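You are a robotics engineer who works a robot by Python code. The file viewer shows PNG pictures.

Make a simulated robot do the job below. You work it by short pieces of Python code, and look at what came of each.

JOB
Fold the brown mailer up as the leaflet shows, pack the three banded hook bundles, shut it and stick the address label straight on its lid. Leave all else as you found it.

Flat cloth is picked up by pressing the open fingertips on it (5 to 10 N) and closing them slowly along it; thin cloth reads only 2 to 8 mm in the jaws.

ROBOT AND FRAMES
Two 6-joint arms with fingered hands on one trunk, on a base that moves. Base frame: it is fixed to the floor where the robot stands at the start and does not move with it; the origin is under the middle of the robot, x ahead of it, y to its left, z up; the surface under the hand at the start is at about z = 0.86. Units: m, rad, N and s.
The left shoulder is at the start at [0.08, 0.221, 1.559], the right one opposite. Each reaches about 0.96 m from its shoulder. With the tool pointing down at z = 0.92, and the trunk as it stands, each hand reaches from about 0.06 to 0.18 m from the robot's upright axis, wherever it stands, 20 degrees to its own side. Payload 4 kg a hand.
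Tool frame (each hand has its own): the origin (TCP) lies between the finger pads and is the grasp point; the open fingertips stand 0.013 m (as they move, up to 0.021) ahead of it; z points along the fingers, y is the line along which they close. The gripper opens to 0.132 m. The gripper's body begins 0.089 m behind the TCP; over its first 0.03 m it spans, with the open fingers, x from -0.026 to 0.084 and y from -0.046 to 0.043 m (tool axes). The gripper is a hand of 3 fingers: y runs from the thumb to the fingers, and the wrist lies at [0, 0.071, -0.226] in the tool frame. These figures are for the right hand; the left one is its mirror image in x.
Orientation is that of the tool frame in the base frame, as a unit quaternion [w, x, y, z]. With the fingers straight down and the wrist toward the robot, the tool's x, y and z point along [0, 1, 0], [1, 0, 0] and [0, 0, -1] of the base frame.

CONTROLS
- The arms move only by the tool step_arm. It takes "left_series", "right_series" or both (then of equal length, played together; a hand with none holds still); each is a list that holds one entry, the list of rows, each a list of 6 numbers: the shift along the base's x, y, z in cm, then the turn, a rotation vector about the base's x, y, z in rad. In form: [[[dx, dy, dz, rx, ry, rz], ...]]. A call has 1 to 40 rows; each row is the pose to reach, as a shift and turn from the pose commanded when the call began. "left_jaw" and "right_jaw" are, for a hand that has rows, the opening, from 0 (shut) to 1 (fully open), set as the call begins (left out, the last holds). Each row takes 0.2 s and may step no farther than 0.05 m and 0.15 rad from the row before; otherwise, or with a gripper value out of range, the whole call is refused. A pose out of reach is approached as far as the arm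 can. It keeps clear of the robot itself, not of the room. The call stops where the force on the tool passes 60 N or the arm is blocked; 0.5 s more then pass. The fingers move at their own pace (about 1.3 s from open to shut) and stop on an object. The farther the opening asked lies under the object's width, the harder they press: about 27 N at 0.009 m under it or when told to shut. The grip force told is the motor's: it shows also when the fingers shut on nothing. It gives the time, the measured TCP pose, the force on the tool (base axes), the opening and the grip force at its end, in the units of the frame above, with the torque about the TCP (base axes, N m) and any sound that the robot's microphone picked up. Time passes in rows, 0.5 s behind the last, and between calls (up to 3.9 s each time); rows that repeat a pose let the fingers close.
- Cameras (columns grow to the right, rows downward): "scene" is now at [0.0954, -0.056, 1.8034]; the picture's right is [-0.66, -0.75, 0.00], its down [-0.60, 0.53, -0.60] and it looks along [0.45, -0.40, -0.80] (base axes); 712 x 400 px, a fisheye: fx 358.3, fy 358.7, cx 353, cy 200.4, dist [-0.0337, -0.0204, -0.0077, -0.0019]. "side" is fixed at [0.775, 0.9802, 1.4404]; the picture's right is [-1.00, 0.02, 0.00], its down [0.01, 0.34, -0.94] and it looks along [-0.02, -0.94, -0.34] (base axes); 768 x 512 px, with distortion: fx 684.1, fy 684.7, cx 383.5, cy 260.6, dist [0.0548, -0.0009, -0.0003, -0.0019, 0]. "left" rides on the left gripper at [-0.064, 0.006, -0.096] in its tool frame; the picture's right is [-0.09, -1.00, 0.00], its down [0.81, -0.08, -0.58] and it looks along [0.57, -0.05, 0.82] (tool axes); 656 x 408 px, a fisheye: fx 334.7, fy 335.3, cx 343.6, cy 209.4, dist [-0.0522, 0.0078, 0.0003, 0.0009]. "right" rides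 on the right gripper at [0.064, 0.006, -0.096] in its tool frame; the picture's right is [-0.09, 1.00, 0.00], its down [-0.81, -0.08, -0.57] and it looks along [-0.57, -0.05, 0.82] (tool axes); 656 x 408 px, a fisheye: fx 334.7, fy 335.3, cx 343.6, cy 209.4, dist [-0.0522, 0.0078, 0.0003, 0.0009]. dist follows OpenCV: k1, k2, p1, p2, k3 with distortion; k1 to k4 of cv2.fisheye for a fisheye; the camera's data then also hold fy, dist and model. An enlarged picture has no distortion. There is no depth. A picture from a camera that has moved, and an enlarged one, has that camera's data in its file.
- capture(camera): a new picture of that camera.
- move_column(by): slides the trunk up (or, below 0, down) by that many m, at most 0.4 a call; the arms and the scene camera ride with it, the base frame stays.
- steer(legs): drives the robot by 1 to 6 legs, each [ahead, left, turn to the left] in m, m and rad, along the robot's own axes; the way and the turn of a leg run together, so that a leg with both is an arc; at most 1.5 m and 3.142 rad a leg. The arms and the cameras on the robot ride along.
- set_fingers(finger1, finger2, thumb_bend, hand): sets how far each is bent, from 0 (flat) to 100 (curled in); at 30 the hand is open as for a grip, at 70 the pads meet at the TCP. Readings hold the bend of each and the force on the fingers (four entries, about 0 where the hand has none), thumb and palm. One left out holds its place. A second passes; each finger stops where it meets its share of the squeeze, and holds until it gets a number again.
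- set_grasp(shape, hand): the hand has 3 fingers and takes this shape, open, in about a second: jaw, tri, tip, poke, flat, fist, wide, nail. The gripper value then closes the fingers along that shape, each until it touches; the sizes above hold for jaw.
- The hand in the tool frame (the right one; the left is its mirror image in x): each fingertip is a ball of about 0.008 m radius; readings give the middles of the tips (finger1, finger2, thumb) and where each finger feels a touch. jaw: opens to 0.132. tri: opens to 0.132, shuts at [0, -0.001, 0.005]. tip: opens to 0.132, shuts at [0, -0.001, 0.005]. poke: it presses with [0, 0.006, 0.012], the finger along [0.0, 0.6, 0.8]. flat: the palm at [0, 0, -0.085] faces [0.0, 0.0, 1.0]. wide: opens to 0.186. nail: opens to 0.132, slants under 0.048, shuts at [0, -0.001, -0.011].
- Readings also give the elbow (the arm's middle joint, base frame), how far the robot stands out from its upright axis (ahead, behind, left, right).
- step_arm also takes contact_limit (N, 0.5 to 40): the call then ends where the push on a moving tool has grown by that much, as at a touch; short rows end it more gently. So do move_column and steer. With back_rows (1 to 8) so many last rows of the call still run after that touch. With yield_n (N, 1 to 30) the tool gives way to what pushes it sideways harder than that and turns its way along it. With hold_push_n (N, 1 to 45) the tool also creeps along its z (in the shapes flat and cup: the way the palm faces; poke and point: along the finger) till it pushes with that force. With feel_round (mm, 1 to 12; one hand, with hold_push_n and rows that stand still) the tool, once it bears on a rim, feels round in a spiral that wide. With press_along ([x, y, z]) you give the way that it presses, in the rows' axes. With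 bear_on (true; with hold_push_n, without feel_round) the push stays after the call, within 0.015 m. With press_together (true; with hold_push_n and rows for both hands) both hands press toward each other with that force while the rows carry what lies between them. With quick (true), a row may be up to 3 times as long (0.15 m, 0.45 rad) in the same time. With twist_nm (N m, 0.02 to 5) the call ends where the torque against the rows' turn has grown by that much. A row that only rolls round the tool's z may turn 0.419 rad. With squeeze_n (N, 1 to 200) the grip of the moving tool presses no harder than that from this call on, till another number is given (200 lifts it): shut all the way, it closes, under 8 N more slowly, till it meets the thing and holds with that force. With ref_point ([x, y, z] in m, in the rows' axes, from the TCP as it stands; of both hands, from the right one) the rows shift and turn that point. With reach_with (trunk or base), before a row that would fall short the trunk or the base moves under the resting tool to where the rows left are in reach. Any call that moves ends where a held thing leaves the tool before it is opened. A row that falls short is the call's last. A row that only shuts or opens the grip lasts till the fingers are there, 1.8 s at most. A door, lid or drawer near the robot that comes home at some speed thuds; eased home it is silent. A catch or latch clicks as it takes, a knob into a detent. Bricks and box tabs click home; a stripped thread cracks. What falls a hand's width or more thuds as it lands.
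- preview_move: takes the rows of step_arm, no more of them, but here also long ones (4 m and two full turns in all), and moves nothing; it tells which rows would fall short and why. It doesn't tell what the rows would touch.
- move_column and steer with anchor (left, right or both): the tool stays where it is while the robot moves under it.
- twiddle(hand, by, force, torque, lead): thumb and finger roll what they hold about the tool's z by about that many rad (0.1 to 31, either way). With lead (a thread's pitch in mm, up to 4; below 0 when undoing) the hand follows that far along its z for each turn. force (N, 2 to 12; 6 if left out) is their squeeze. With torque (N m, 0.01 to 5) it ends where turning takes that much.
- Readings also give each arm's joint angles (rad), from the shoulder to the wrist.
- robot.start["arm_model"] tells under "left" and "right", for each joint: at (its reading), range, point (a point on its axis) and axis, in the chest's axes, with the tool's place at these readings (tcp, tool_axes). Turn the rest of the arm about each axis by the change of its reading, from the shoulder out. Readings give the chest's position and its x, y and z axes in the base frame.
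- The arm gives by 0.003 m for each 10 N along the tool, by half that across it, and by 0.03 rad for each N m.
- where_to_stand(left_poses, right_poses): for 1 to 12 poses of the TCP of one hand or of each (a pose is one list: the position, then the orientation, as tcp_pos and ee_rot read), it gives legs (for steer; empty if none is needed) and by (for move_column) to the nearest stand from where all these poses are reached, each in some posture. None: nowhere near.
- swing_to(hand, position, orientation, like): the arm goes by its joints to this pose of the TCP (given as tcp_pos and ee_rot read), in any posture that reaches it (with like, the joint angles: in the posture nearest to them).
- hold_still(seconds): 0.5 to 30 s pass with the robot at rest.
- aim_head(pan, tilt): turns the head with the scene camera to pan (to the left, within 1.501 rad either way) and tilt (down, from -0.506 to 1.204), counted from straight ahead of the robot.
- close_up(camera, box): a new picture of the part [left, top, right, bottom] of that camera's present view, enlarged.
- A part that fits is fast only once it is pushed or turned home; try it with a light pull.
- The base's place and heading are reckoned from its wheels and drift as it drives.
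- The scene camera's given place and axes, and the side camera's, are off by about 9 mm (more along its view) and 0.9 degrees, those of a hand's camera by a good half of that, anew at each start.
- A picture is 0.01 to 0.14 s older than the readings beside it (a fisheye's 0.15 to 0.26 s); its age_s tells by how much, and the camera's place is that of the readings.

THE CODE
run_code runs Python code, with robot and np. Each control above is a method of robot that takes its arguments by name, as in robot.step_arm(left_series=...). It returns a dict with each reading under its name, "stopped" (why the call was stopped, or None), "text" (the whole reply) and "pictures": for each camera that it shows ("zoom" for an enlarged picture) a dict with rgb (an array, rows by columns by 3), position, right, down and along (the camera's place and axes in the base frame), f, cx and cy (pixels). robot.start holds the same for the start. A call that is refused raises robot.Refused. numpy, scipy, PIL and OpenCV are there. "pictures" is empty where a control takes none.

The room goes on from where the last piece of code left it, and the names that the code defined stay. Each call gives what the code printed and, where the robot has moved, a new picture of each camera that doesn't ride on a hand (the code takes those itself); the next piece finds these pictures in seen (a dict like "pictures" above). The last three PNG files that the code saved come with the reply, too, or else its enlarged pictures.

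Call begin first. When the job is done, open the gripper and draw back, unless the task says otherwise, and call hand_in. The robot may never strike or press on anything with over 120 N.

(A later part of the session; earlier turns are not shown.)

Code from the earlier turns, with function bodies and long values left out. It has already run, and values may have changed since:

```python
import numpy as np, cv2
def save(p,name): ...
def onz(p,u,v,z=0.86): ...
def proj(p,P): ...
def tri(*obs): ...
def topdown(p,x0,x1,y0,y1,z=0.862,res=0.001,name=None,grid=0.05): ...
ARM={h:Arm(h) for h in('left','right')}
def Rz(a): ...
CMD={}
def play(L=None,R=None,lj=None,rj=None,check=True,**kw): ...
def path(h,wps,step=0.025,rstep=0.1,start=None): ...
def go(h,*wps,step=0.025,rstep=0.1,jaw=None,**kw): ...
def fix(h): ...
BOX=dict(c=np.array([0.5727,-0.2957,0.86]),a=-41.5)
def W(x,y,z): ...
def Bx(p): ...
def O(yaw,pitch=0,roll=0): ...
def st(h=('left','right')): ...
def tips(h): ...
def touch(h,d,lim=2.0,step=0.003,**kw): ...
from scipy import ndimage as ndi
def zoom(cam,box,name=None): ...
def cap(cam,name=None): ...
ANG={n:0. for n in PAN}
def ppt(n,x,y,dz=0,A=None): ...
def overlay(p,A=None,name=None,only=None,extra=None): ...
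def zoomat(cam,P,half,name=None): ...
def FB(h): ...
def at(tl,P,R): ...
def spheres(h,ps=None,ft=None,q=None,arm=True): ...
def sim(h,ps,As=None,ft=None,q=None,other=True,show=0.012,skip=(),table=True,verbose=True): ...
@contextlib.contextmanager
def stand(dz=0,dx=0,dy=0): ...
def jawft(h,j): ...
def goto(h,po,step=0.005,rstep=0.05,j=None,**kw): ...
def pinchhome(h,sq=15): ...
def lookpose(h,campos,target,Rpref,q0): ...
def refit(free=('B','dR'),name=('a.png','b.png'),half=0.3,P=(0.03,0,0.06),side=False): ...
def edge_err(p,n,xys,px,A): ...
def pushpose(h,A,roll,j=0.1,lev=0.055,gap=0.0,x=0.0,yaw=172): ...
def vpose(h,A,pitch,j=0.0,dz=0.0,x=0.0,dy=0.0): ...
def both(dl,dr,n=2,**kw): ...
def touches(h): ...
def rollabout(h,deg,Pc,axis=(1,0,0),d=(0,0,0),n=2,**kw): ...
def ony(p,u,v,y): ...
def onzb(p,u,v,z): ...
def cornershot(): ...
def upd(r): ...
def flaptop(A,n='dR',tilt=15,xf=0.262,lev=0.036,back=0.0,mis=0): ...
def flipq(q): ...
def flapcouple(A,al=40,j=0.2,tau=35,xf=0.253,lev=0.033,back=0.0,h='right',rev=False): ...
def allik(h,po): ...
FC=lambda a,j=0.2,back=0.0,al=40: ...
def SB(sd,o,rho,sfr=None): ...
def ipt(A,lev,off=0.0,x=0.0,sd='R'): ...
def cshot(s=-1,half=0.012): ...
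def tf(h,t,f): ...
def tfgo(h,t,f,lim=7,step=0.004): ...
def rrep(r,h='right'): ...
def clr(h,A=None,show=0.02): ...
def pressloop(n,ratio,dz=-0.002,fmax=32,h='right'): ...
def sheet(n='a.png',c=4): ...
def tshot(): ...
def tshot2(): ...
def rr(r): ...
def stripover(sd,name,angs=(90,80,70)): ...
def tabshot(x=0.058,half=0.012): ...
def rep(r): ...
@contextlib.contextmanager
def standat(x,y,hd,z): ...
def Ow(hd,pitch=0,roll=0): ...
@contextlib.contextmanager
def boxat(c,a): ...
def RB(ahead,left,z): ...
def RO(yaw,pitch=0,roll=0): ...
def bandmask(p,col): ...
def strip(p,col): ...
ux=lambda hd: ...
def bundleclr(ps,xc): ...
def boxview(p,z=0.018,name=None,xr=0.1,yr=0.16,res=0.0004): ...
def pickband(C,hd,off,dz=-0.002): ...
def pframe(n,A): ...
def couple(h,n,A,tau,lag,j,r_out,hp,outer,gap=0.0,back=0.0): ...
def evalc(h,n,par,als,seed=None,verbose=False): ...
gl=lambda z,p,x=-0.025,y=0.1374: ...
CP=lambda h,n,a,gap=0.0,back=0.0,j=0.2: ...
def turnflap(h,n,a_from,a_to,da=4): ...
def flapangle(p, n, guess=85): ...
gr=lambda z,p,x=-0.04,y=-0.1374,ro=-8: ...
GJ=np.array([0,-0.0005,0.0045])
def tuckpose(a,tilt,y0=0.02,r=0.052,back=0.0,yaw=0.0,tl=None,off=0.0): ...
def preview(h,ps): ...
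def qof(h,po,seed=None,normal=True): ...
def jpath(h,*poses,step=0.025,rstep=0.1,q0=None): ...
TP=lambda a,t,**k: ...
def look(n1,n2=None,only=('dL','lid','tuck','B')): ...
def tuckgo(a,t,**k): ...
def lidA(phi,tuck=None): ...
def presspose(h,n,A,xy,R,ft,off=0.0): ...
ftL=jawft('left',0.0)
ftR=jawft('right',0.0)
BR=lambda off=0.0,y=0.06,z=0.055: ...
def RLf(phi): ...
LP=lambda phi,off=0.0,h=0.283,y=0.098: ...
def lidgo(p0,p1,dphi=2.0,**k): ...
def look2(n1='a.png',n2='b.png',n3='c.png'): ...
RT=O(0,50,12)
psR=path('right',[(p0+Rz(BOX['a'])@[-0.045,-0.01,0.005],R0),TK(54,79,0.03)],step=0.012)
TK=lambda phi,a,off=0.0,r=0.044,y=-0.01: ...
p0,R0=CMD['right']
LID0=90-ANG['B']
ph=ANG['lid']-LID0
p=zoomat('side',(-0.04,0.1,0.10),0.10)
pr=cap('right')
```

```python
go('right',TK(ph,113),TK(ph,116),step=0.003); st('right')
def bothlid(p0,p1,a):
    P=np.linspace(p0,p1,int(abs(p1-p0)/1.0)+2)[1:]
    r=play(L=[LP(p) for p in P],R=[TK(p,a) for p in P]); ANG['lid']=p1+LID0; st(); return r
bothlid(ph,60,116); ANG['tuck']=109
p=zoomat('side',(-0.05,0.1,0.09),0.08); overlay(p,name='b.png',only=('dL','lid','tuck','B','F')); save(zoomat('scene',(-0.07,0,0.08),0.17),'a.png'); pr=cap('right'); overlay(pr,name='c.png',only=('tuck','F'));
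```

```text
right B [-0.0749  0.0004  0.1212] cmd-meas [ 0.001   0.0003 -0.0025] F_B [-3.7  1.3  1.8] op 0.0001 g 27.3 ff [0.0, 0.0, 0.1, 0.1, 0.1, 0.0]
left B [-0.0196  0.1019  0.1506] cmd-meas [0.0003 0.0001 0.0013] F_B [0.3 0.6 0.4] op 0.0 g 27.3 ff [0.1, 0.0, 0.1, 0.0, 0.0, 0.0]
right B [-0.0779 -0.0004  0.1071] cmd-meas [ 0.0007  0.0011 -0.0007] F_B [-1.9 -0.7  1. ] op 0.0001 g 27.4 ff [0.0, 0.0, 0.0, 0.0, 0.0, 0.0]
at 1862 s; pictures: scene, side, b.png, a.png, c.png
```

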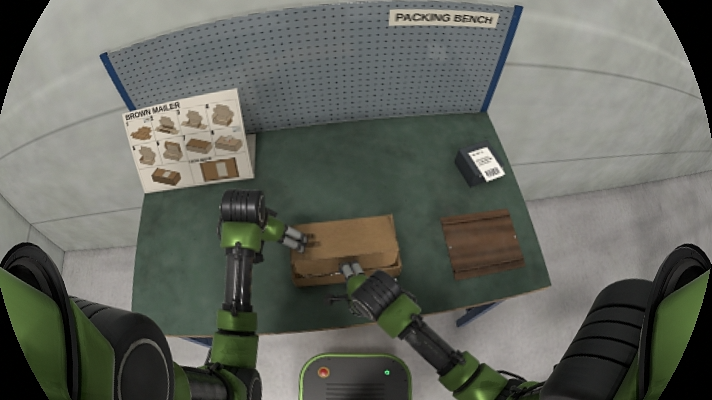

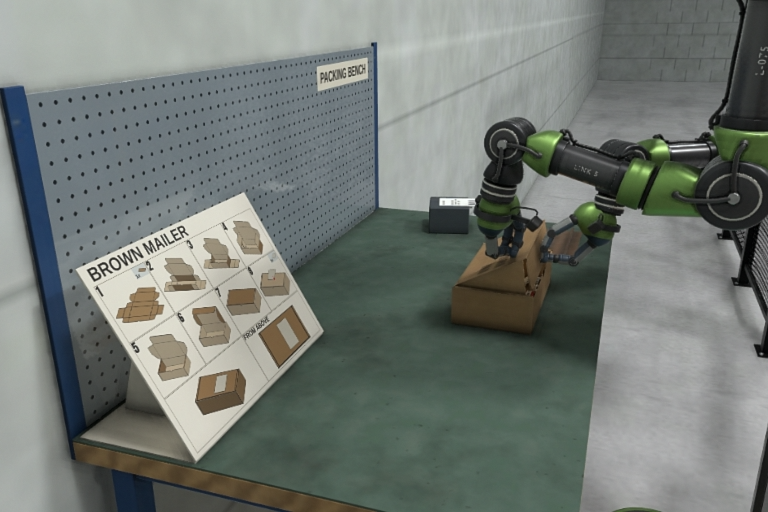

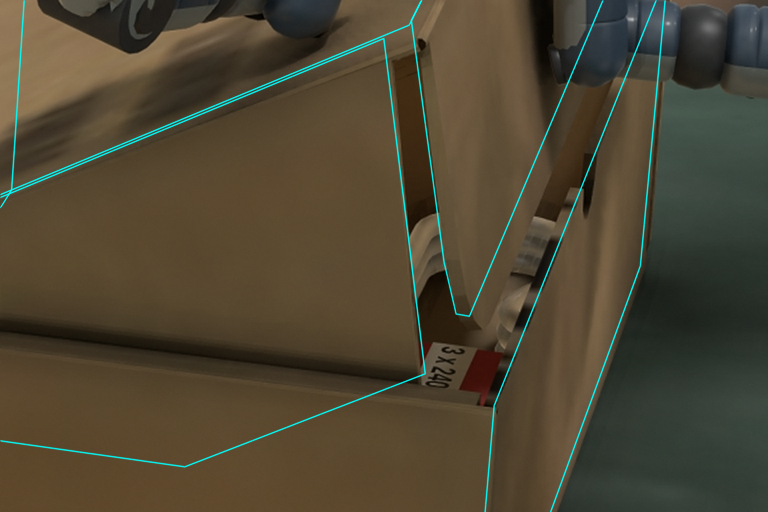

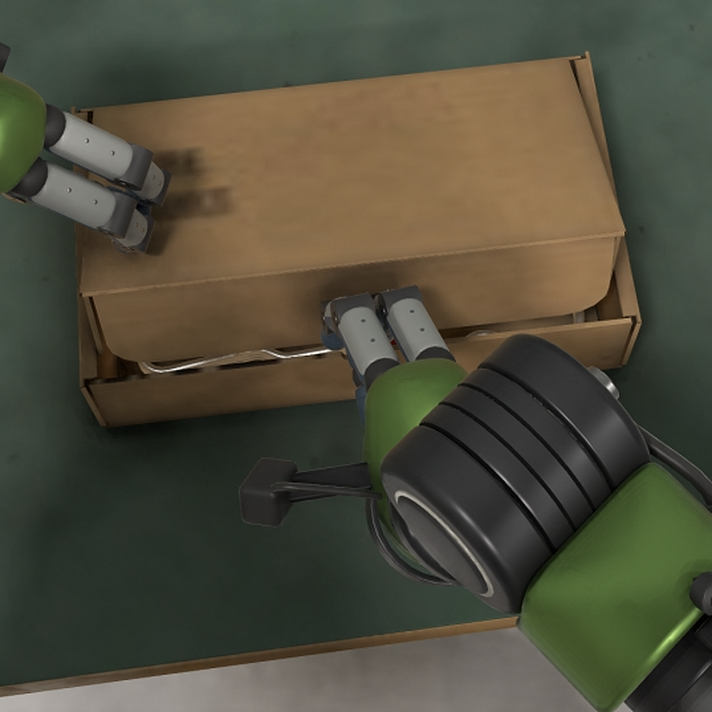

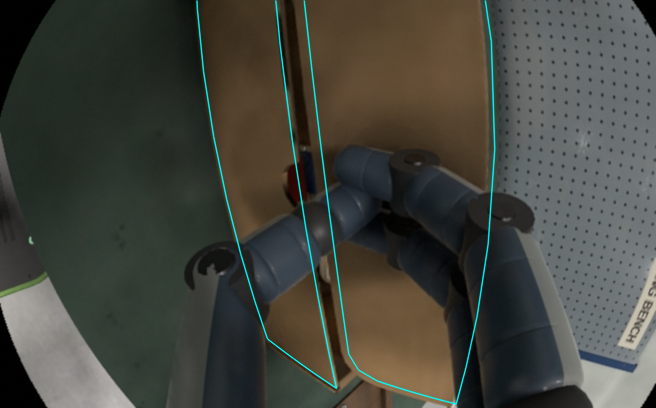

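```python
bothlid(60,65,115)
save(zoomat('side',(-0.05,0.1,0.08),0.08),'a.png')
lidgo(65,70)
p0,R0=CMD['right']
goto('right',(p0+Rz(BOX['a'])@[-0.012,0,0.003],R0),step=0.003); st()
goto('right',(p0+Rz(BOX['a'])@[-0.05,-0.03,0.02],R0),step=0.012); st()
p=zoomat('side',(-0.05,0.1,0.08),0.10); overlay(p,name='b.png',only=('lid','B','F')); save(zoomat('scene',(-0.03,0,0.08),0.17),'c.png')
```

```text
left B [-0.0254  0.1007  0.142 ] cmd-meas [0.     0.0013 0.0001] F_B [ 0.9 -0.3  1.3] op 0.0 g 26.9 ff [0.1, 0.0, 0.1, 0.0, 0.0, 0.1]
right B [-0.0813  0.0001  0.0955] cmd-meas [ 0.0011  0.0006 -0.0014] F_B [-2.6 -0.9 -0.3] op 0.0001 g 26.9 ff [0.0, 0.1, 0.0, 0.1, 0.1, 0.1]
left B [-0.0473  0.0933  0.1393] cmd-meas [-0.0012  0.0006 -0.0005] F_B [3.  0.1 2.3] op 0.0 g 26.8 ff [0.0, 0.0, 0.1, 0.0, 0.1, 0.0]
right B [-0.0809  0.      0.0934] cmd-meas [0.0007 0.0007 0.0007] F_B [-3.6 -0.  -0.9] op 0.0001 g 27.0 ff [0.1, 4.1, 0.1, 0.0, 0.0, 0.1]
left B [-0.0468  0.0928  0.1385] cmd-meas [-0.0017  0.0012  0.0003] F_B [ 1.  -0.   0.7] op 0.0 g 26.9 ff [0.0, 0.0, 0.0, 0.0, 0.0, 0.1]
right B [-0.0932  0.0001  0.0983] cmd-meas [ 0.001   0.0006 -0.0012] F_B [-0.4  0.4 -0.2] op 0.0001 g 26.9 ff [0.0, 0.0, 0.0, 0.0, 0.0, 0.1]
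left B [-0.047   0.0927  0.1386] cmd-meas [-0.0014  0.0013  0.0002] F_B [-0.4  0.4  0.8] op 0.0 g 27.3 ff [0.0, 0.1, 0.1, 0.0, 0.0, 0.0]
right B [-0.1307 -0.0315  0.1158] cmd-meas [ 0.0005  0.0022 -0.0017] F_B [ 0.5  0.5 -0.1] op 0.0001 g 26.9 ff [0.1, 0.1, 0.0, 0.0, 0.0, 0.1]
at 1869 s; pictures: scene, side, a.png, b.png, c.png
```

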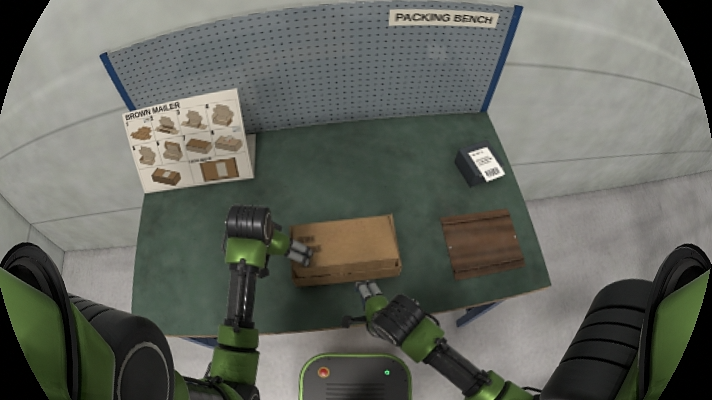

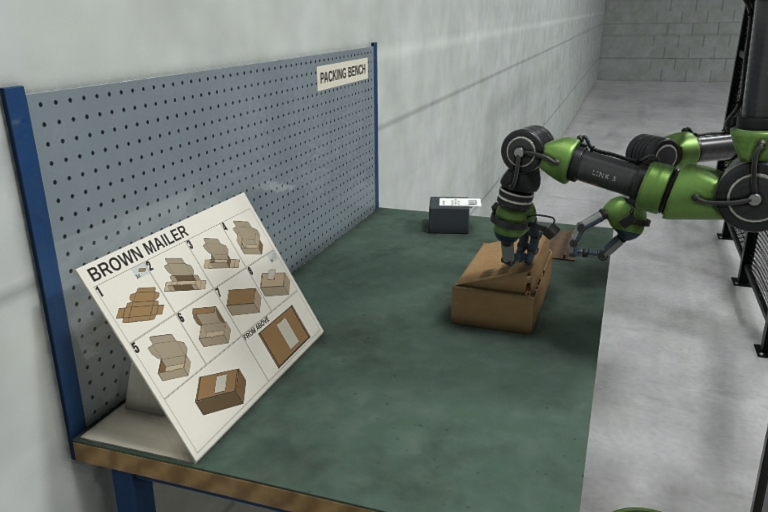

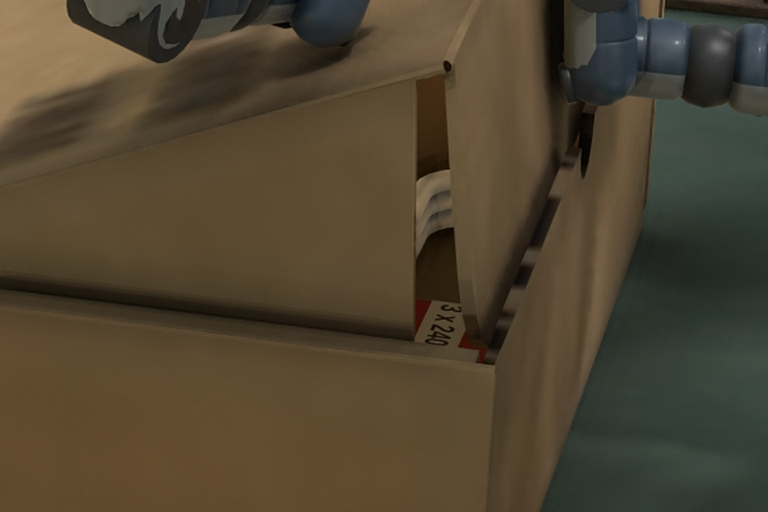

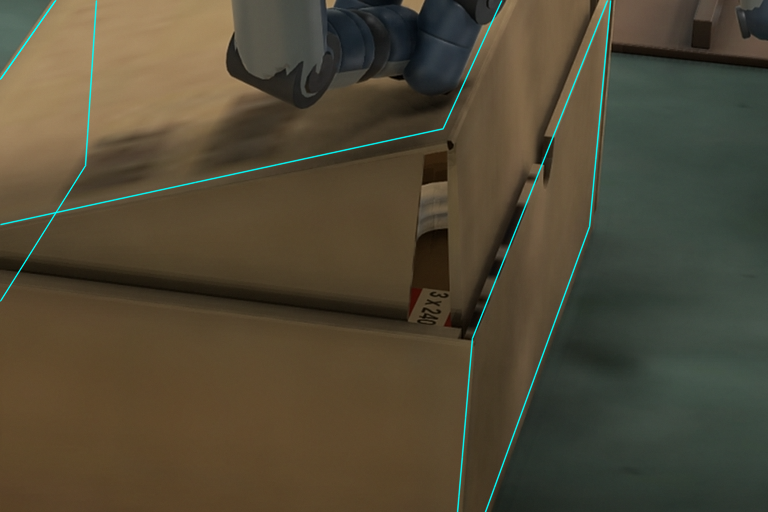

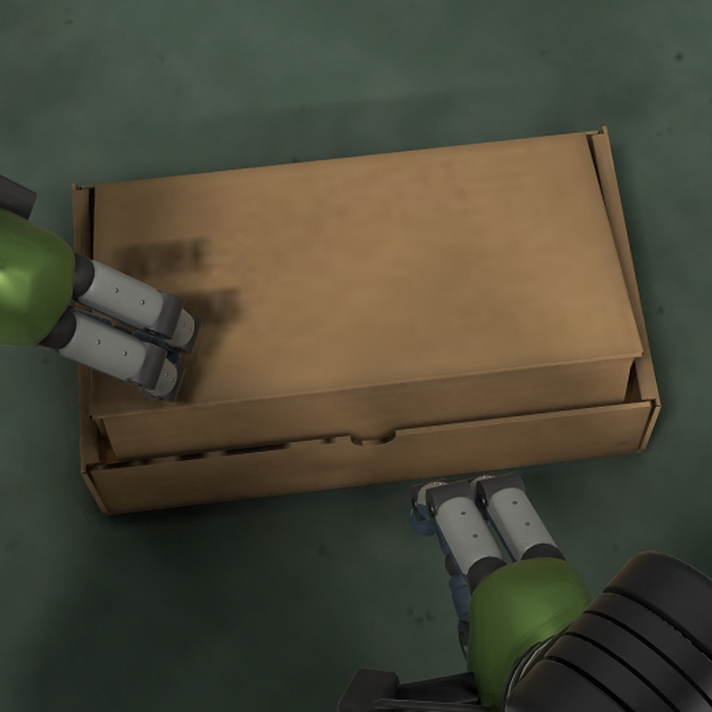

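```python
LP2=lambda phi,off=0.0: presspose('left','lid',lidA(phi),(0.278,0.092),RLf(60),ftL,off)
print(Bx(LP2(72)[0]),Bx(CMD['left'][0]))
for a,b in((71,78),(78,84),(84,88),(88,90.5)):
    ps=path('left',[LP2(p) for p in np.linspace(a,b,4)],step=0.003); r=play(L=ps,contact_limit=8); st('left'); print(tips('left')[:,2])
    if r['stopped']: break
ANG['lid']=b+LID0; ANG['tuck']=90
p=zoomat('side',(0.0,0.05,0.06),0.14); save(p,'b.png'); save(zoomat('scene',(0.0,0,0.08),0.17),'c.png')
```

```text
[-0.0455  0.088   0.133 ] [-0.0484  0.094   0.1388]
left B [-0.0476  0.0873  0.1205] cmd-meas [-0.0022  0.0007 -0.0001] F_B [0.4 1.  0.6] op 0.0 g 26.7 ff [0.1, 0.0, 0.0, 0.1, 0.0, 0.1]
[0.1143 0.1195 0.1204]
left B [-0.0512  0.088   0.1076] cmd-meas [-0.0017 -0.0001 -0.0001] F_B [ 0.9 -0.3  0.8] op 0.0 g 5.2 ff [0.0, 0.0, 0.0, 0.1, 0.0, 0.1]
[0.1023 0.1065 0.1037]
left B [-0.0525  0.0885  0.0991] cmd-meas [-0.0017 -0.0005 -0.0003] F_B [0.8 0.2 2.8] op 0.0 g 4.7 ff [0.1, 0.0, 0.0, 0.0, 0.0, 0.0]
[0.0942 0.098  0.0952]
left B [-0.0546  0.0872  0.0928] cmd-meas [-0.0001  0.0008  0.0005] F_B [ 0.4 -0.2  1.9] op 0.0 g 5.3 ff [0.0, 0.0, 0.0, 0.0, 0.1, 0.0]
[0.0879 0.0917 0.0889]
at 1875 s; pictures: scene, side, b.png, c.png
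```

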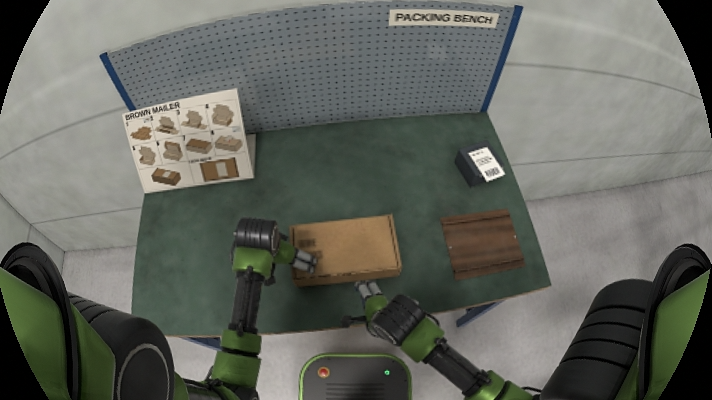

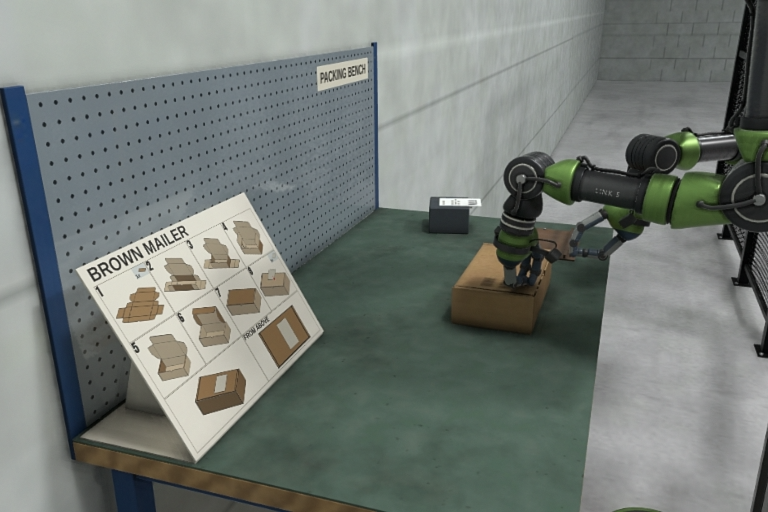

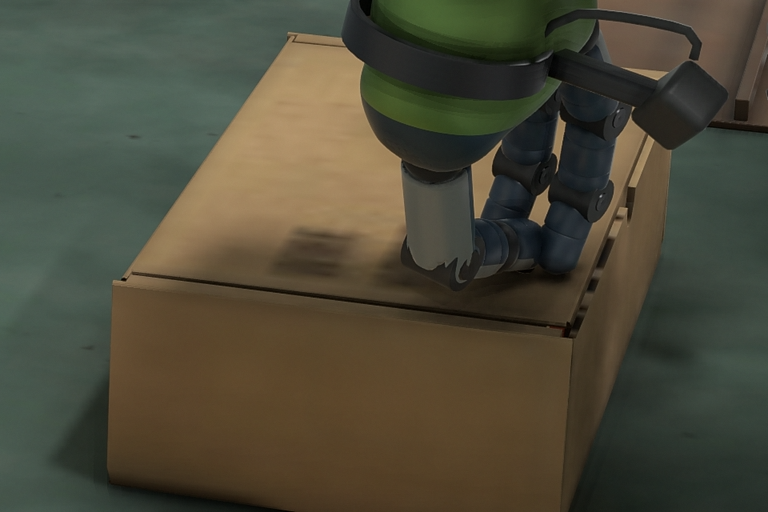

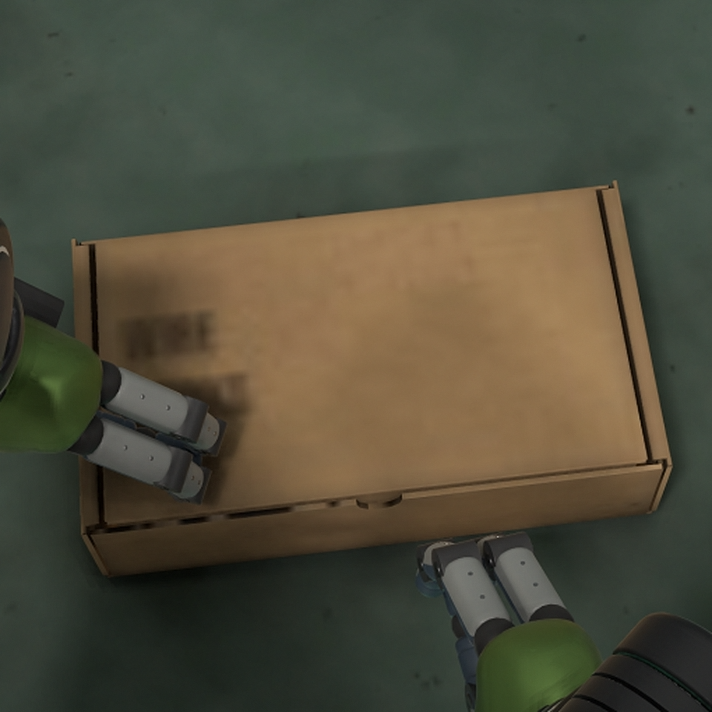

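```python
r=touch('left',[0,0,-0.006],lim=7,step=0.001); st('left'); print(tips('left')[:,2])
r=upd(robot.hold_still(seconds=5)); st('left')
p=zoomat('side',(0.0,0.1,0.07),0.11); save(p,'b.png'); save(zoomat('scene',(0.0,0,0.08),0.17),'c.png')
```

```text
left B [-0.0547  0.0868  0.0871] cmd-meas [0.     0.0012 0.0002] F_B [0.5 0.3 2.1] op 0.0 g 5.0 ff [0.0, 0.0, 0.1, 0.0, 0.1, 0.1]
[0.0822 0.086  0.0832]
left B [-0.0547  0.0868  0.087 ] cmd-meas [0.     0.0012 0.0003] F_B [1.  0.6 2.3] op 0.0 g 4.6 ff [0.0, 0.0, 0.0, 0.1, 0.1, 0.1]
at 1882 s; pictures: scene, side, b.png, c.png
```

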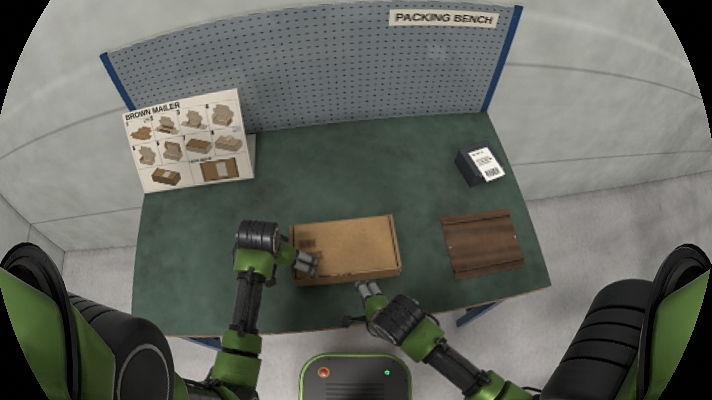

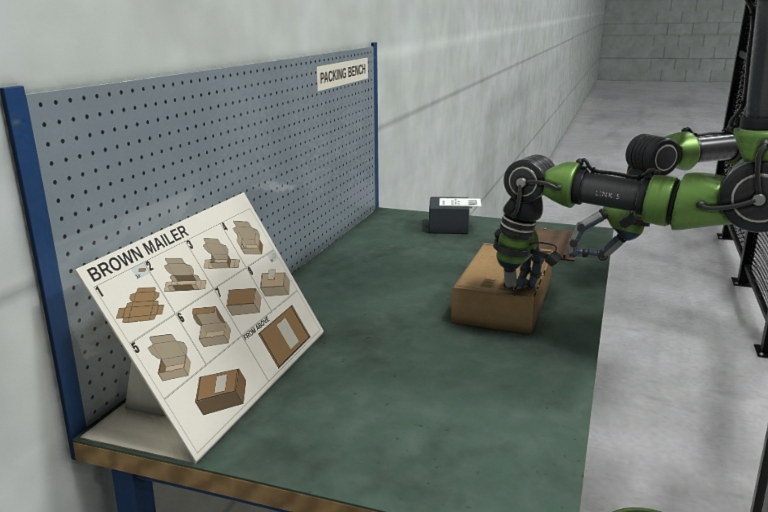

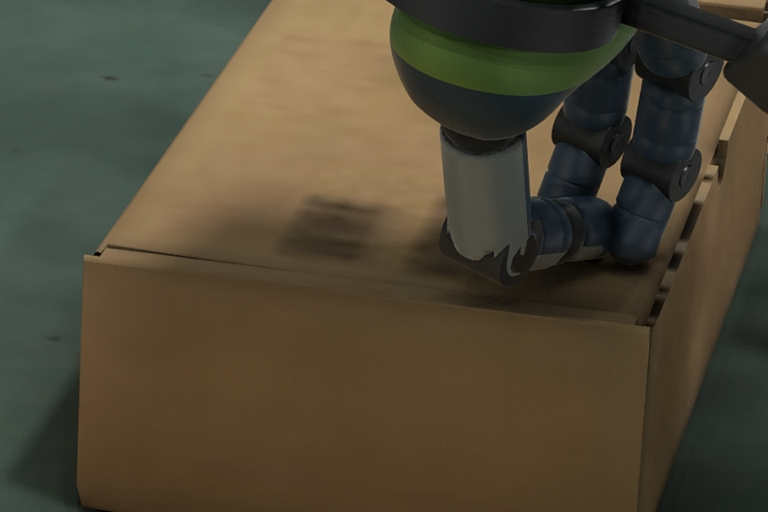

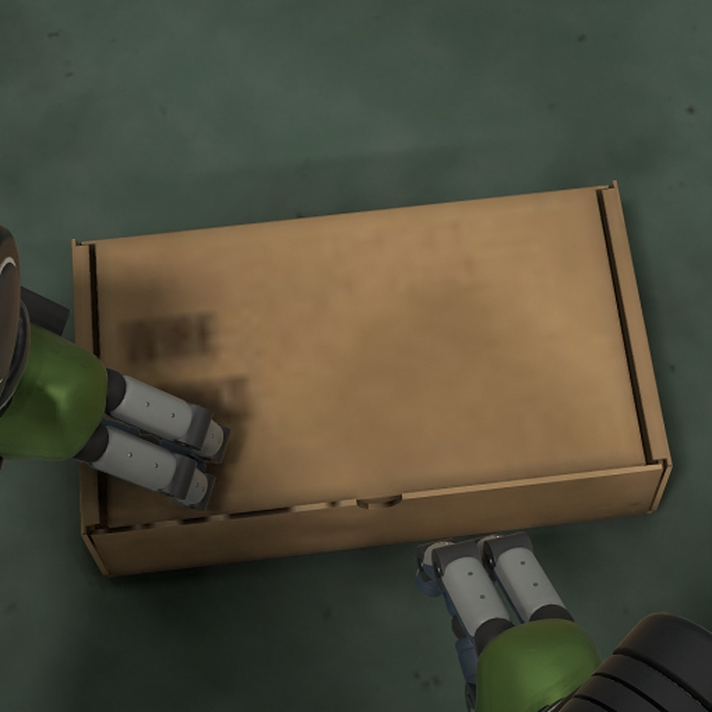

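```python
r=touch('left',[0,0,-0.003],lim=4,step=0.0007); st('left'); print(tips('left')[:,2])
ps=jpath('right',(W(-0.14,-0.16,0.16),O(45,45,5)),(np.array([0.43,-0.80,1.02]),Ow(85,10)))
q=sim('right',ps,ft=jawft('right',1.0),show=0.04)
if q is not None:
    play(R=ps[:6]); play(R=ps[6:],rj=1.0); fix('right'); la=cap('right','a.png')
    go('right',(np.array([0.50,-0.87,1.03]),Ow(85,10))); fix('right'); lb=cap('right','b.png')
    go('right',(np.array([0.56,-0.90,1.02]),Ow(85,10))); fix('right'); lc=cap('right','c.png')
st()
```

```text
STOP stopped in row 4 (left hand): the force on the tool changed by as much as was asked; the commanded pose now lies on the row's line, as far along as the tool got
left B [-0.0545  0.0874  0.0868] cmd-meas [0. 0. 0.] F_B [-0.4 -1.2  3. ] op 0.0 g 4.8 ff [0.0, 0.0, 0.0, 0.0, 0.1, 0.0]
[0.0819 0.0857 0.0829]
right n 26 margin 0.26 other (104, 'f_tip', 'f_prox', 0) | rack/t_tip:10@14
IK FAIL right row 0 of 3 e 0.0054 [ 0.2702  1.0862  0.1105 -0.5099 -0.9133 -1.9891]
Traceback (most recent call last):
  File "code245", line 7, in <module>
    go('right',(np.array([0.56,-0.90,1.02]),Ow(85,10))); fix('right'); lc=cap('right','c.png')
    ~~^^^^^^^^^^^^^^^^^^^^^^^^^^^^^^^^^^^^^^^^^^^^^^^^^
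  File "code13", line 44, in go
    return play(L=ps,lj=jaw,**kw) if h=='left' else play(R=ps,rj=jaw,**kw)
                                                    ~~~~^^^^^^^^^^^^^^^^^^
  File "code13", line 22, in play
    if check and not chk(h,P[h])[0]: raise RuntimeError('ik')
                                     ^^^^^^^^^^^^^^^^^^^^^^^^
RuntimeError: ik
at 1894 s; pictures: scene, side, a.png, b.png
```

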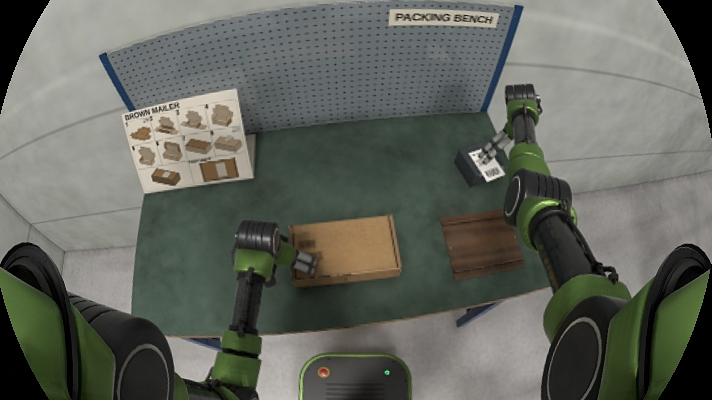

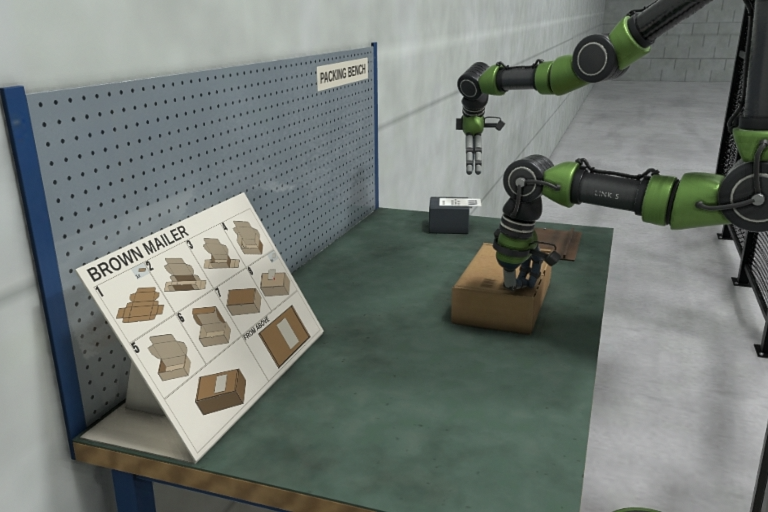

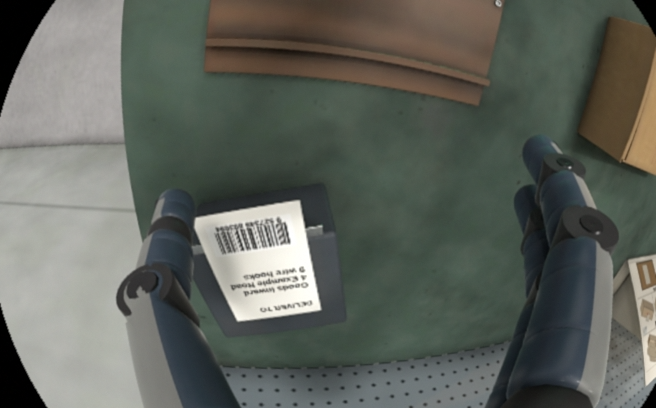

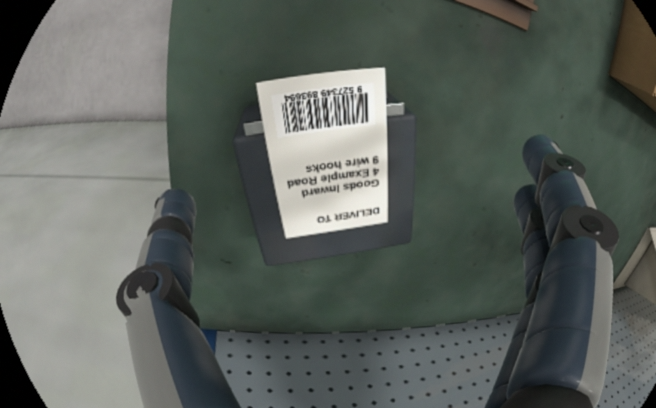

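```python
def quad(p,seed,thr=150,name=None):
    im=np.asarray(p['rgb']).astype(float); w=ndi.binary_fill_holes(ndi.binary_closing(im.min(2)>thr,np.ones((3,3))))
    w=ndi.binary_opening(w,np.ones((9,9))); lab,n=ndi.label(w); m=(lab==lab[int(seed[1]),int(seed[0])])
    cs,_=cv2.findContours(m.astype(np.uint8),cv2.RETR_EXTERNAL,cv2.CHAIN_APPROX_NONE); return max(cs,key=len)[:,0].astype(float)
go('right',(np.array([0.42,-0.87,1.00]),Ow(85,5))); fix('right'); lc=cap('right','c.png')
zs=zoom('side',[415,185,505,245],'a.png')
go('right',(np.array([0.47,-0.83,1.02]),Ow(85,5))); fix('right'); ld=cap('right','b.png')
```

```text
at 1898 s; pictures: scene, side, c.png, a.png, b.png
```

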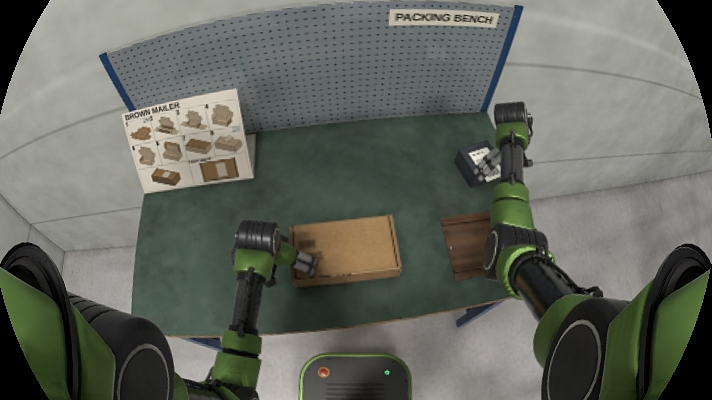

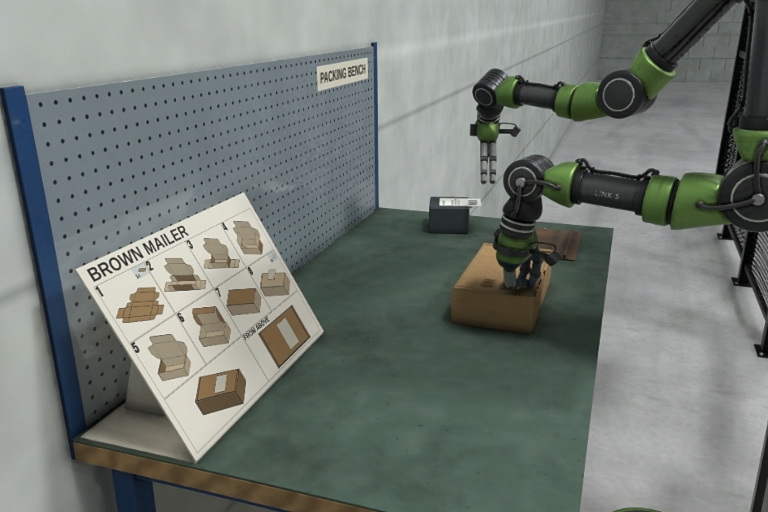

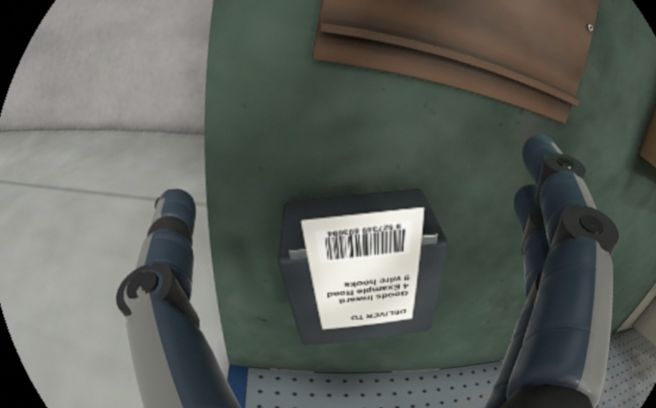

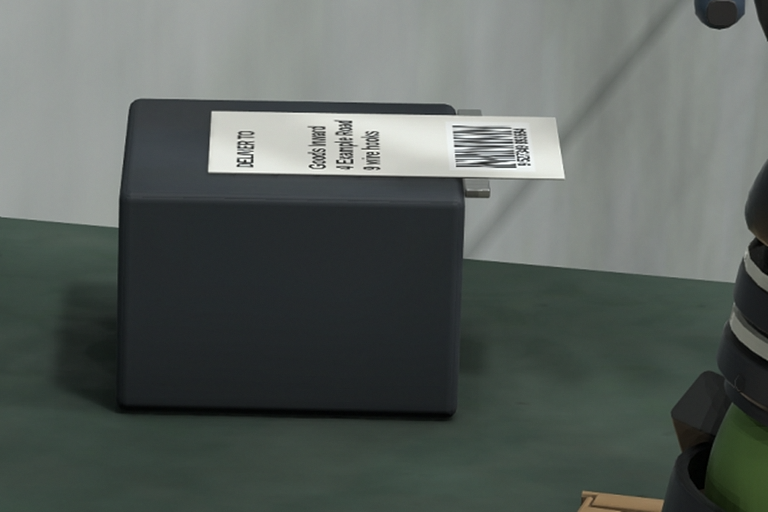

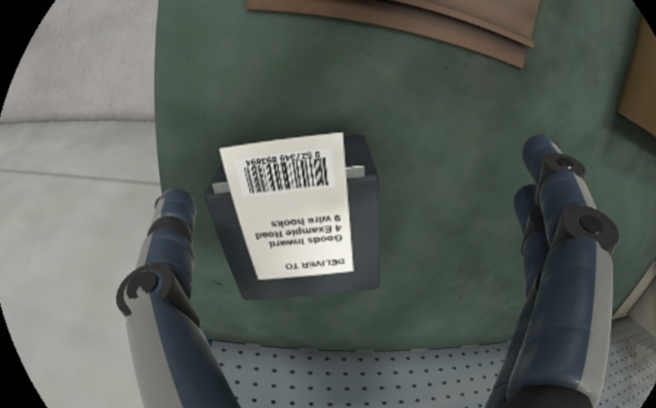

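```python
def subc(p,pts,w=4):
    g=np.asarray(p['rgb']).astype(np.float32).mean(2); c=np.array(pts,np.float32).reshape(-1,1,2)
    return cv2.cornerSubPix(g,c,(w,w),(-1,-1),(3,40,0.01))[:,0]
# order: near-right(-y), near-left(+y), far-left, far-right
obs={'a':(la,[(194,218),(300,200),(321,310),(238,322)]),'b':(lb,[(256,83),(385,68),(387,222),(285,239)]),'c':(lc,[(300,220),(424,207),(412,319),(322,330)]),'d':(ld,[(219,148),(343,132),(353,272),(257,280)])}
C={k:subc(p,pts) for k,(p,pts) in obs.items()}
LC=[]
for i in range(4):
    ks=[k for k in obs if not(k=='a' and i==0)]
    X,e=tri(*[(obs[k][0],*C[k][i]) for k in ks]); LC.append(X); print(X,np.round(e,4))
LC=np.array(LC); print([round(float(np.linalg.norm(LC[i]-LC[(i+1)%4])),4) for i in range(4)])
ax=(LC[2]+LC[3]-LC[0]-LC[1]); print('heading',np.degrees(np.arctan2(ax[1],ax[0])),'slope',np.degrees(ax[2]/np.linalg.norm(ax)), LC.mean(0))
for k in obs:
    P=np.array([onz(obs[k][0],*c,LC[:,2].mean()) for c in C[k]]); ax=P[2]+P[3]-P[0]-P[1]; print(k,P.mean(0),np.degrees(np.arctan2(ax[1],ax[0])),[round(float(np.linalg.norm(P[i]-P[(i+1)%4])),4) for i in range(4)])
topdown(lb,0.46,0.63,-0.95,-0.79,z=LC[:,2].mean(),res=0.00025,name='a.png',grid=0.01)
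print(proj(zs,LC))
```

```text
[ 0.47   -0.9053  0.9332] [0.0004 0.0009 0.0005]
[ 0.4797 -0.8283  0.9325] [0.0022 0.001  0.0007 0.0005]
[ 0.5951 -0.8412  0.9324] [0.0018 0.0008 0.0011 0.0006]
[ 0.5862 -0.9182  0.9326] [0.0021 0.0008 0.0011 0.0012]
[0.0777, 0.1161, 0.0775, 0.1169]
heading -6.369234688557278 slope -0.19147129446394687 [ 0.5328 -0.8733  0.9327]
a [ 0.5353 -0.8714  0.9327] -7.589699951552587 [0.0734, 0.1163, 0.0773, 0.1167]
b [ 0.5321 -0.8738  0.9327] -6.347258936271397 [0.0772, 0.1158, 0.0774, 0.1159]
c [ 0.5315 -0.873   0.9327] -6.370389442084962 [0.0765, 0.1148, 0.0768, 0.1149]
d [ 0.5326 -0.874   0.9327] -6.555095851460958 [0.078, 0.1165, 0.0781, 0.1164]
[[553.3508 120.5007]
 [559.7468 185.2952]
 [196.5823 178.7774]
 [201.3179 116.0589]]
at 1898 s; pictures: a.png
```

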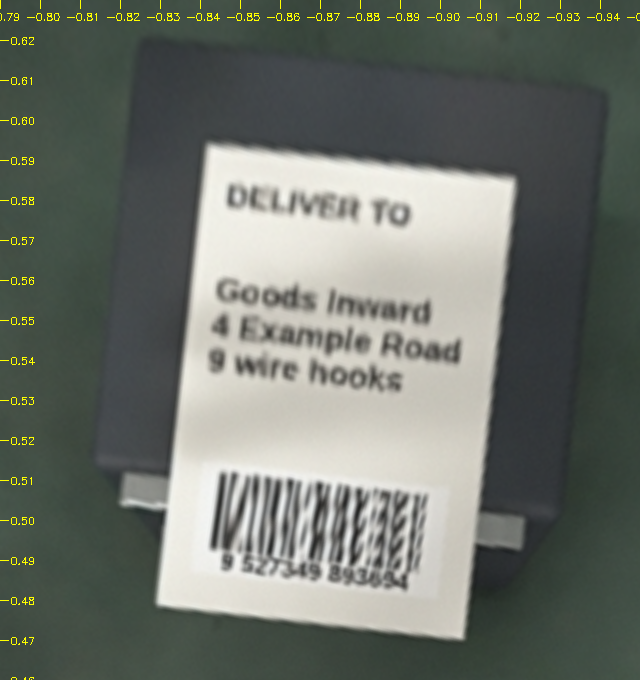

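```python
for i in range(5):
    r=upd(robot.hold_still(seconds=30)); print(r['time'],FB('left'))
p0,R0=CMD['left']
for dz in(0.001,0.003,0.006,0.012,0.03):
    goto('left',(p0+[0,0,dz],R0),step=0.002); r=upd(robot.hold_still(seconds=1)); print(dz,FB('left'))
goto('left',(p0+Rz(BOX['a'])@[0.0,0.14,0.10],R0),step=0.02)
p=zoomat('side',(0.0,0.1,0.07),0.11); save(p,'b.png'); save(zoomat('scene',(0.0,0,0.08),0.17),'c.png')
```

```text
1927.7 [0.3221 0.5534 1.4   ]
1957.7 [-0.5472  0.8606  2.4   ]
1987.7 [-0.1865 -0.0721  2.2   ]
2017.7 [ 0.1293 -0.0572  1.8   ]
2047.7 [-0.1082  0.2798  2.2   ]
0.001 [-0.2736  0.4303  0.    ]
0.003 [-0.7673 -0.5111 -0.1   ]
0.006 [0.3582 0.4601 0.4   ]
0.012 [ 1.1255  0.9712 -0.5   ]
0.03 [-0.7188  0.4726 -0.5   ]
at 2060 s; pictures: scene, side, b.png, c.png
```

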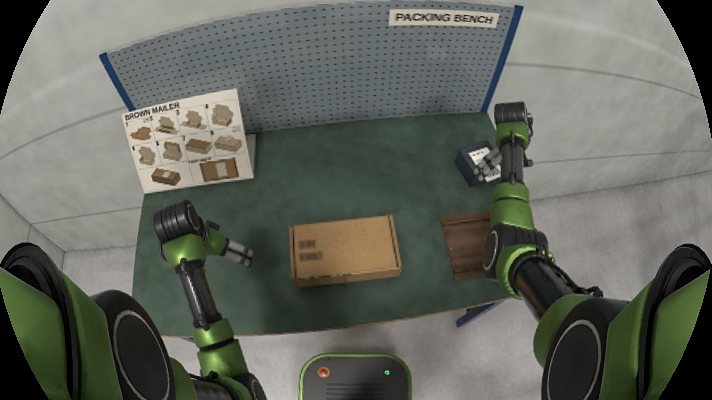

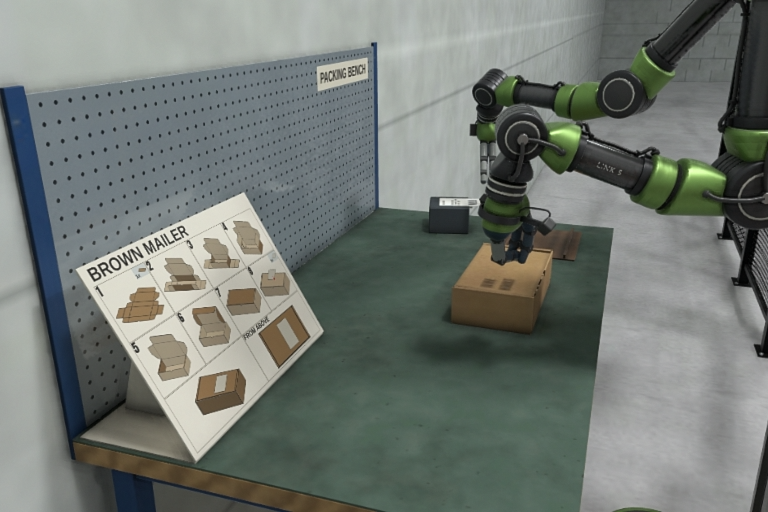

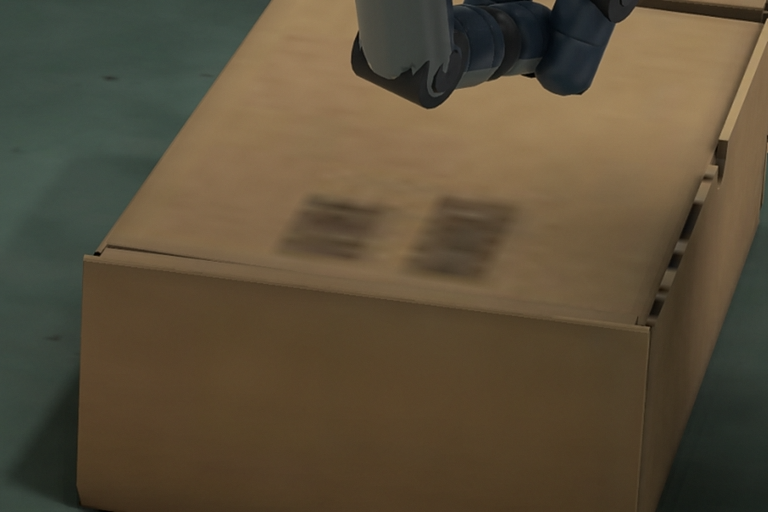

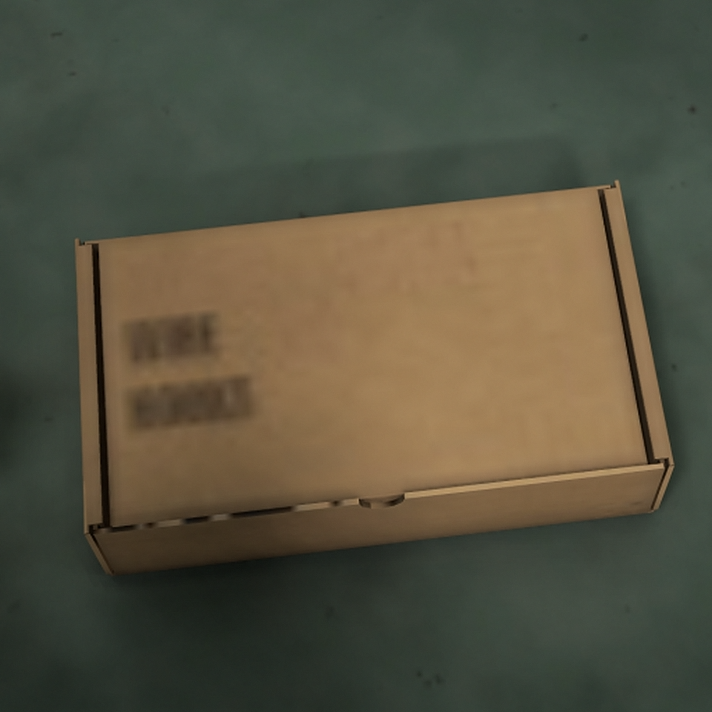

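```python
ANG['lid']=90.7; ANG['tuck']=90; ANG['dL']=90; ANG['dR']=91
refit(free=(),P=(0.0,0,0.05),name=('a.png','b.png'))
LH=-6.4; LU=ux(LH); LN=(LC[0]+LC[1])/2; LN[2]=0.9327
def labpick(back=0.0,up=0.0,dy=0.0,pitch=90,depth=0.010):
    R=Ow(LH+dy,pitch); return LN+LU*(depth-back)+[0,0,up]-R@GJ,R
for dz in(-0.1,-0.18,-0.25):
    for dy in(0,-15,-30):
        with stand(dz=dz):
            o=[]
            for po in(labpick(0,0,dy),labpick(0.06,0,dy),labpick(0.12,0.05,dy),at(GJ,(-0.045,0,0.105),O(dy,72)),at(GJ,(-0.045,0,0.15),O(dy,72))):
                try: q=qof('right',po); o.append((round(ARM['right'].margin(q),2),np.round(q,1).tolist()))
                except RuntimeError: o.append(None)
            print(dz,dy); [print('    ',x) for x in o]
```

```text
fit {} shift mm [ 0.1 -0. ] turn 0.01 side [-0.  0. -0.] [(170, 0.71), (155, 0.26)]
{'c': array([ 0.5011, -0.3493,  0.8598]), 'a': np.float64(-21.13015078675403)}
-0.1 0
     (np.float64(0.88), [0.6, 0.4, 0.9, 0.9, -1.0, -1.4])
     (np.float64(0.91), [0.7, 0.3, 1.1, 0.9, -1.1, -1.5])
     (np.float64(0.7), [0.9, 0.2, 1.4, 0.9, -1.3, -1.4])
     (np.float64(0.55), [-1.0, -0.3, 2.0, -0.4, -1.3, 0.9])
     (np.float64(0.43), [-1.0, -0.3, 2.1, -0.4, -1.5, 0.8])
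-0.1 -15
     (np.float64(1.11), [0.6, 0.2, 1.1, 0.8, -0.8, -1.1])
     (np.float64(1.13), [0.7, 0.1, 1.3, 0.8, -0.9, -1.1])
     (np.float64(0.91), [0.8, 0.0, 1.5, 0.8, -1.1, -1.1])
     (np.float64(0.48), [-1.1, -0.2, 1.9, -0.5, -1.5, 1.2])
     (np.float64(0.36), [-1.1, -0.2, 2.0, -0.5, -1.6, 1.1])
-0.1 -30
     (np.float64(1.22), [0.4, 0.1, 1.3, 0.4, -0.6, -0.5])
     (np.float64(1.18), [0.5, 0.0, 1.4, 0.5, -0.7, -0.7])
     (np.float64(0.91), [0.7, -0.1, 1.7, 0.5, -0.9, -0.7])
     (np.float64(0.33), [-1.1, -0.1, 1.8, -0.6, -1.7, 1.4])
     (np.float64(0.22), [-1.1, -0.0, 1.9, -0.6, -1.8, 1.4])
-0.18 0
     (np.float64(0.85), [0.6, 0.3, 1.3, 0.8, -1.2, -1.2])
     (np.float64(0.74), [0.7, 0.2, 1.4, 0.8, -1.3, -1.2])
     (np.float64(0.54), [0.9, 0.2, 1.6, 0.8, -1.5, -1.2])
     (np.float64(0.34), [-1.0, -0.3, 2.2, -0.4, -1.6, 0.8])
     (np.float64(0.24), [-1.0, -0.2, 2.3, -0.4, -1.7, 0.7])
-0.18 -15
     (np.float64(1.03), [0.6, 0.2, 1.4, 0.6, -1.0, -0.9])
     (np.float64(0.94), [0.7, 0.1, 1.6, 0.7, -1.1, -0.9])
     (np.float64(0.74), [0.8, 0.0, 1.8, 0.7, -1.3, -0.9])
     (np.float64(0.27), [-1.1, -0.2, 2.1, -0.5, -1.7, 1.1])
     (np.float64(0.15), [-1.1, -0.1, 2.2, -0.5, -1.9, 1.0])
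-0.18 -30
     (np.float64(1.03), [0.4, 0.1, 1.5, 0.3, -0.8, -0.4])
     (np.float64(0.91), [0.5, 0.0, 1.7, 0.4, -0.9, -0.5])
     (np.float64(0.68), [0.7, -0.1, 1.9, 0.5, -1.1, -0.6])
     (np.float64(0.13), [-1.1, -0.0, 2.0, -0.6, -1.9, 1.3])
     (np.float64(0.02), [-1.1, 0.0, 2.1, -0.6, -2.0, 1.2])
-0.25 0
     (np.float64(0.7), [0.6, 0.3, 1.5, 0.7, -1.3, -1.0])
     (np.float64(0.6), [0.7, 0.2, 1.6, 0.8, -1.4, -1.1])
     (np.float64(0.41), [0.9, 0.2, 1.8, 0.8, -1.6, -1.1])
     (np.float64(0.18), [-1.0, -0.2, 2.4, -0.4, -1.8, 0.7])
     (np.float64(0.08), [-1.0, -0.1, 2.5, -0.5, -1.9, 0.6])
-0.25 -15
     (np.float64(0.87), [0.6, 0.2, 1.6, 0.6, -1.1, -0.7])
     (np.float64(0.78), [0.7, 0.1, 1.7, 0.6, -1.2, -0.8])
     (np.float64(0.58), [0.8, 0.1, 1.9, 0.7, -1.4, -0.8])
     (np.float64(0.08), [-1.1, -0.1, 2.3, -0.6, -1.9, 1.0])
     None
-0.25 -30
     (np.float64(0.84), [0.4, 0.1, 1.7, 0.3, -1.0, -0.3])
     (np.float64(0.72), [0.5, 0.0, 1.8, 0.4, -1.1, -0.4])
     (np.float64(0.52), [0.7, -0.0, 2.1, 0.4, -1.3, -0.5])
     None
     None
at 2060 s; pictures: a.png, b.png
```

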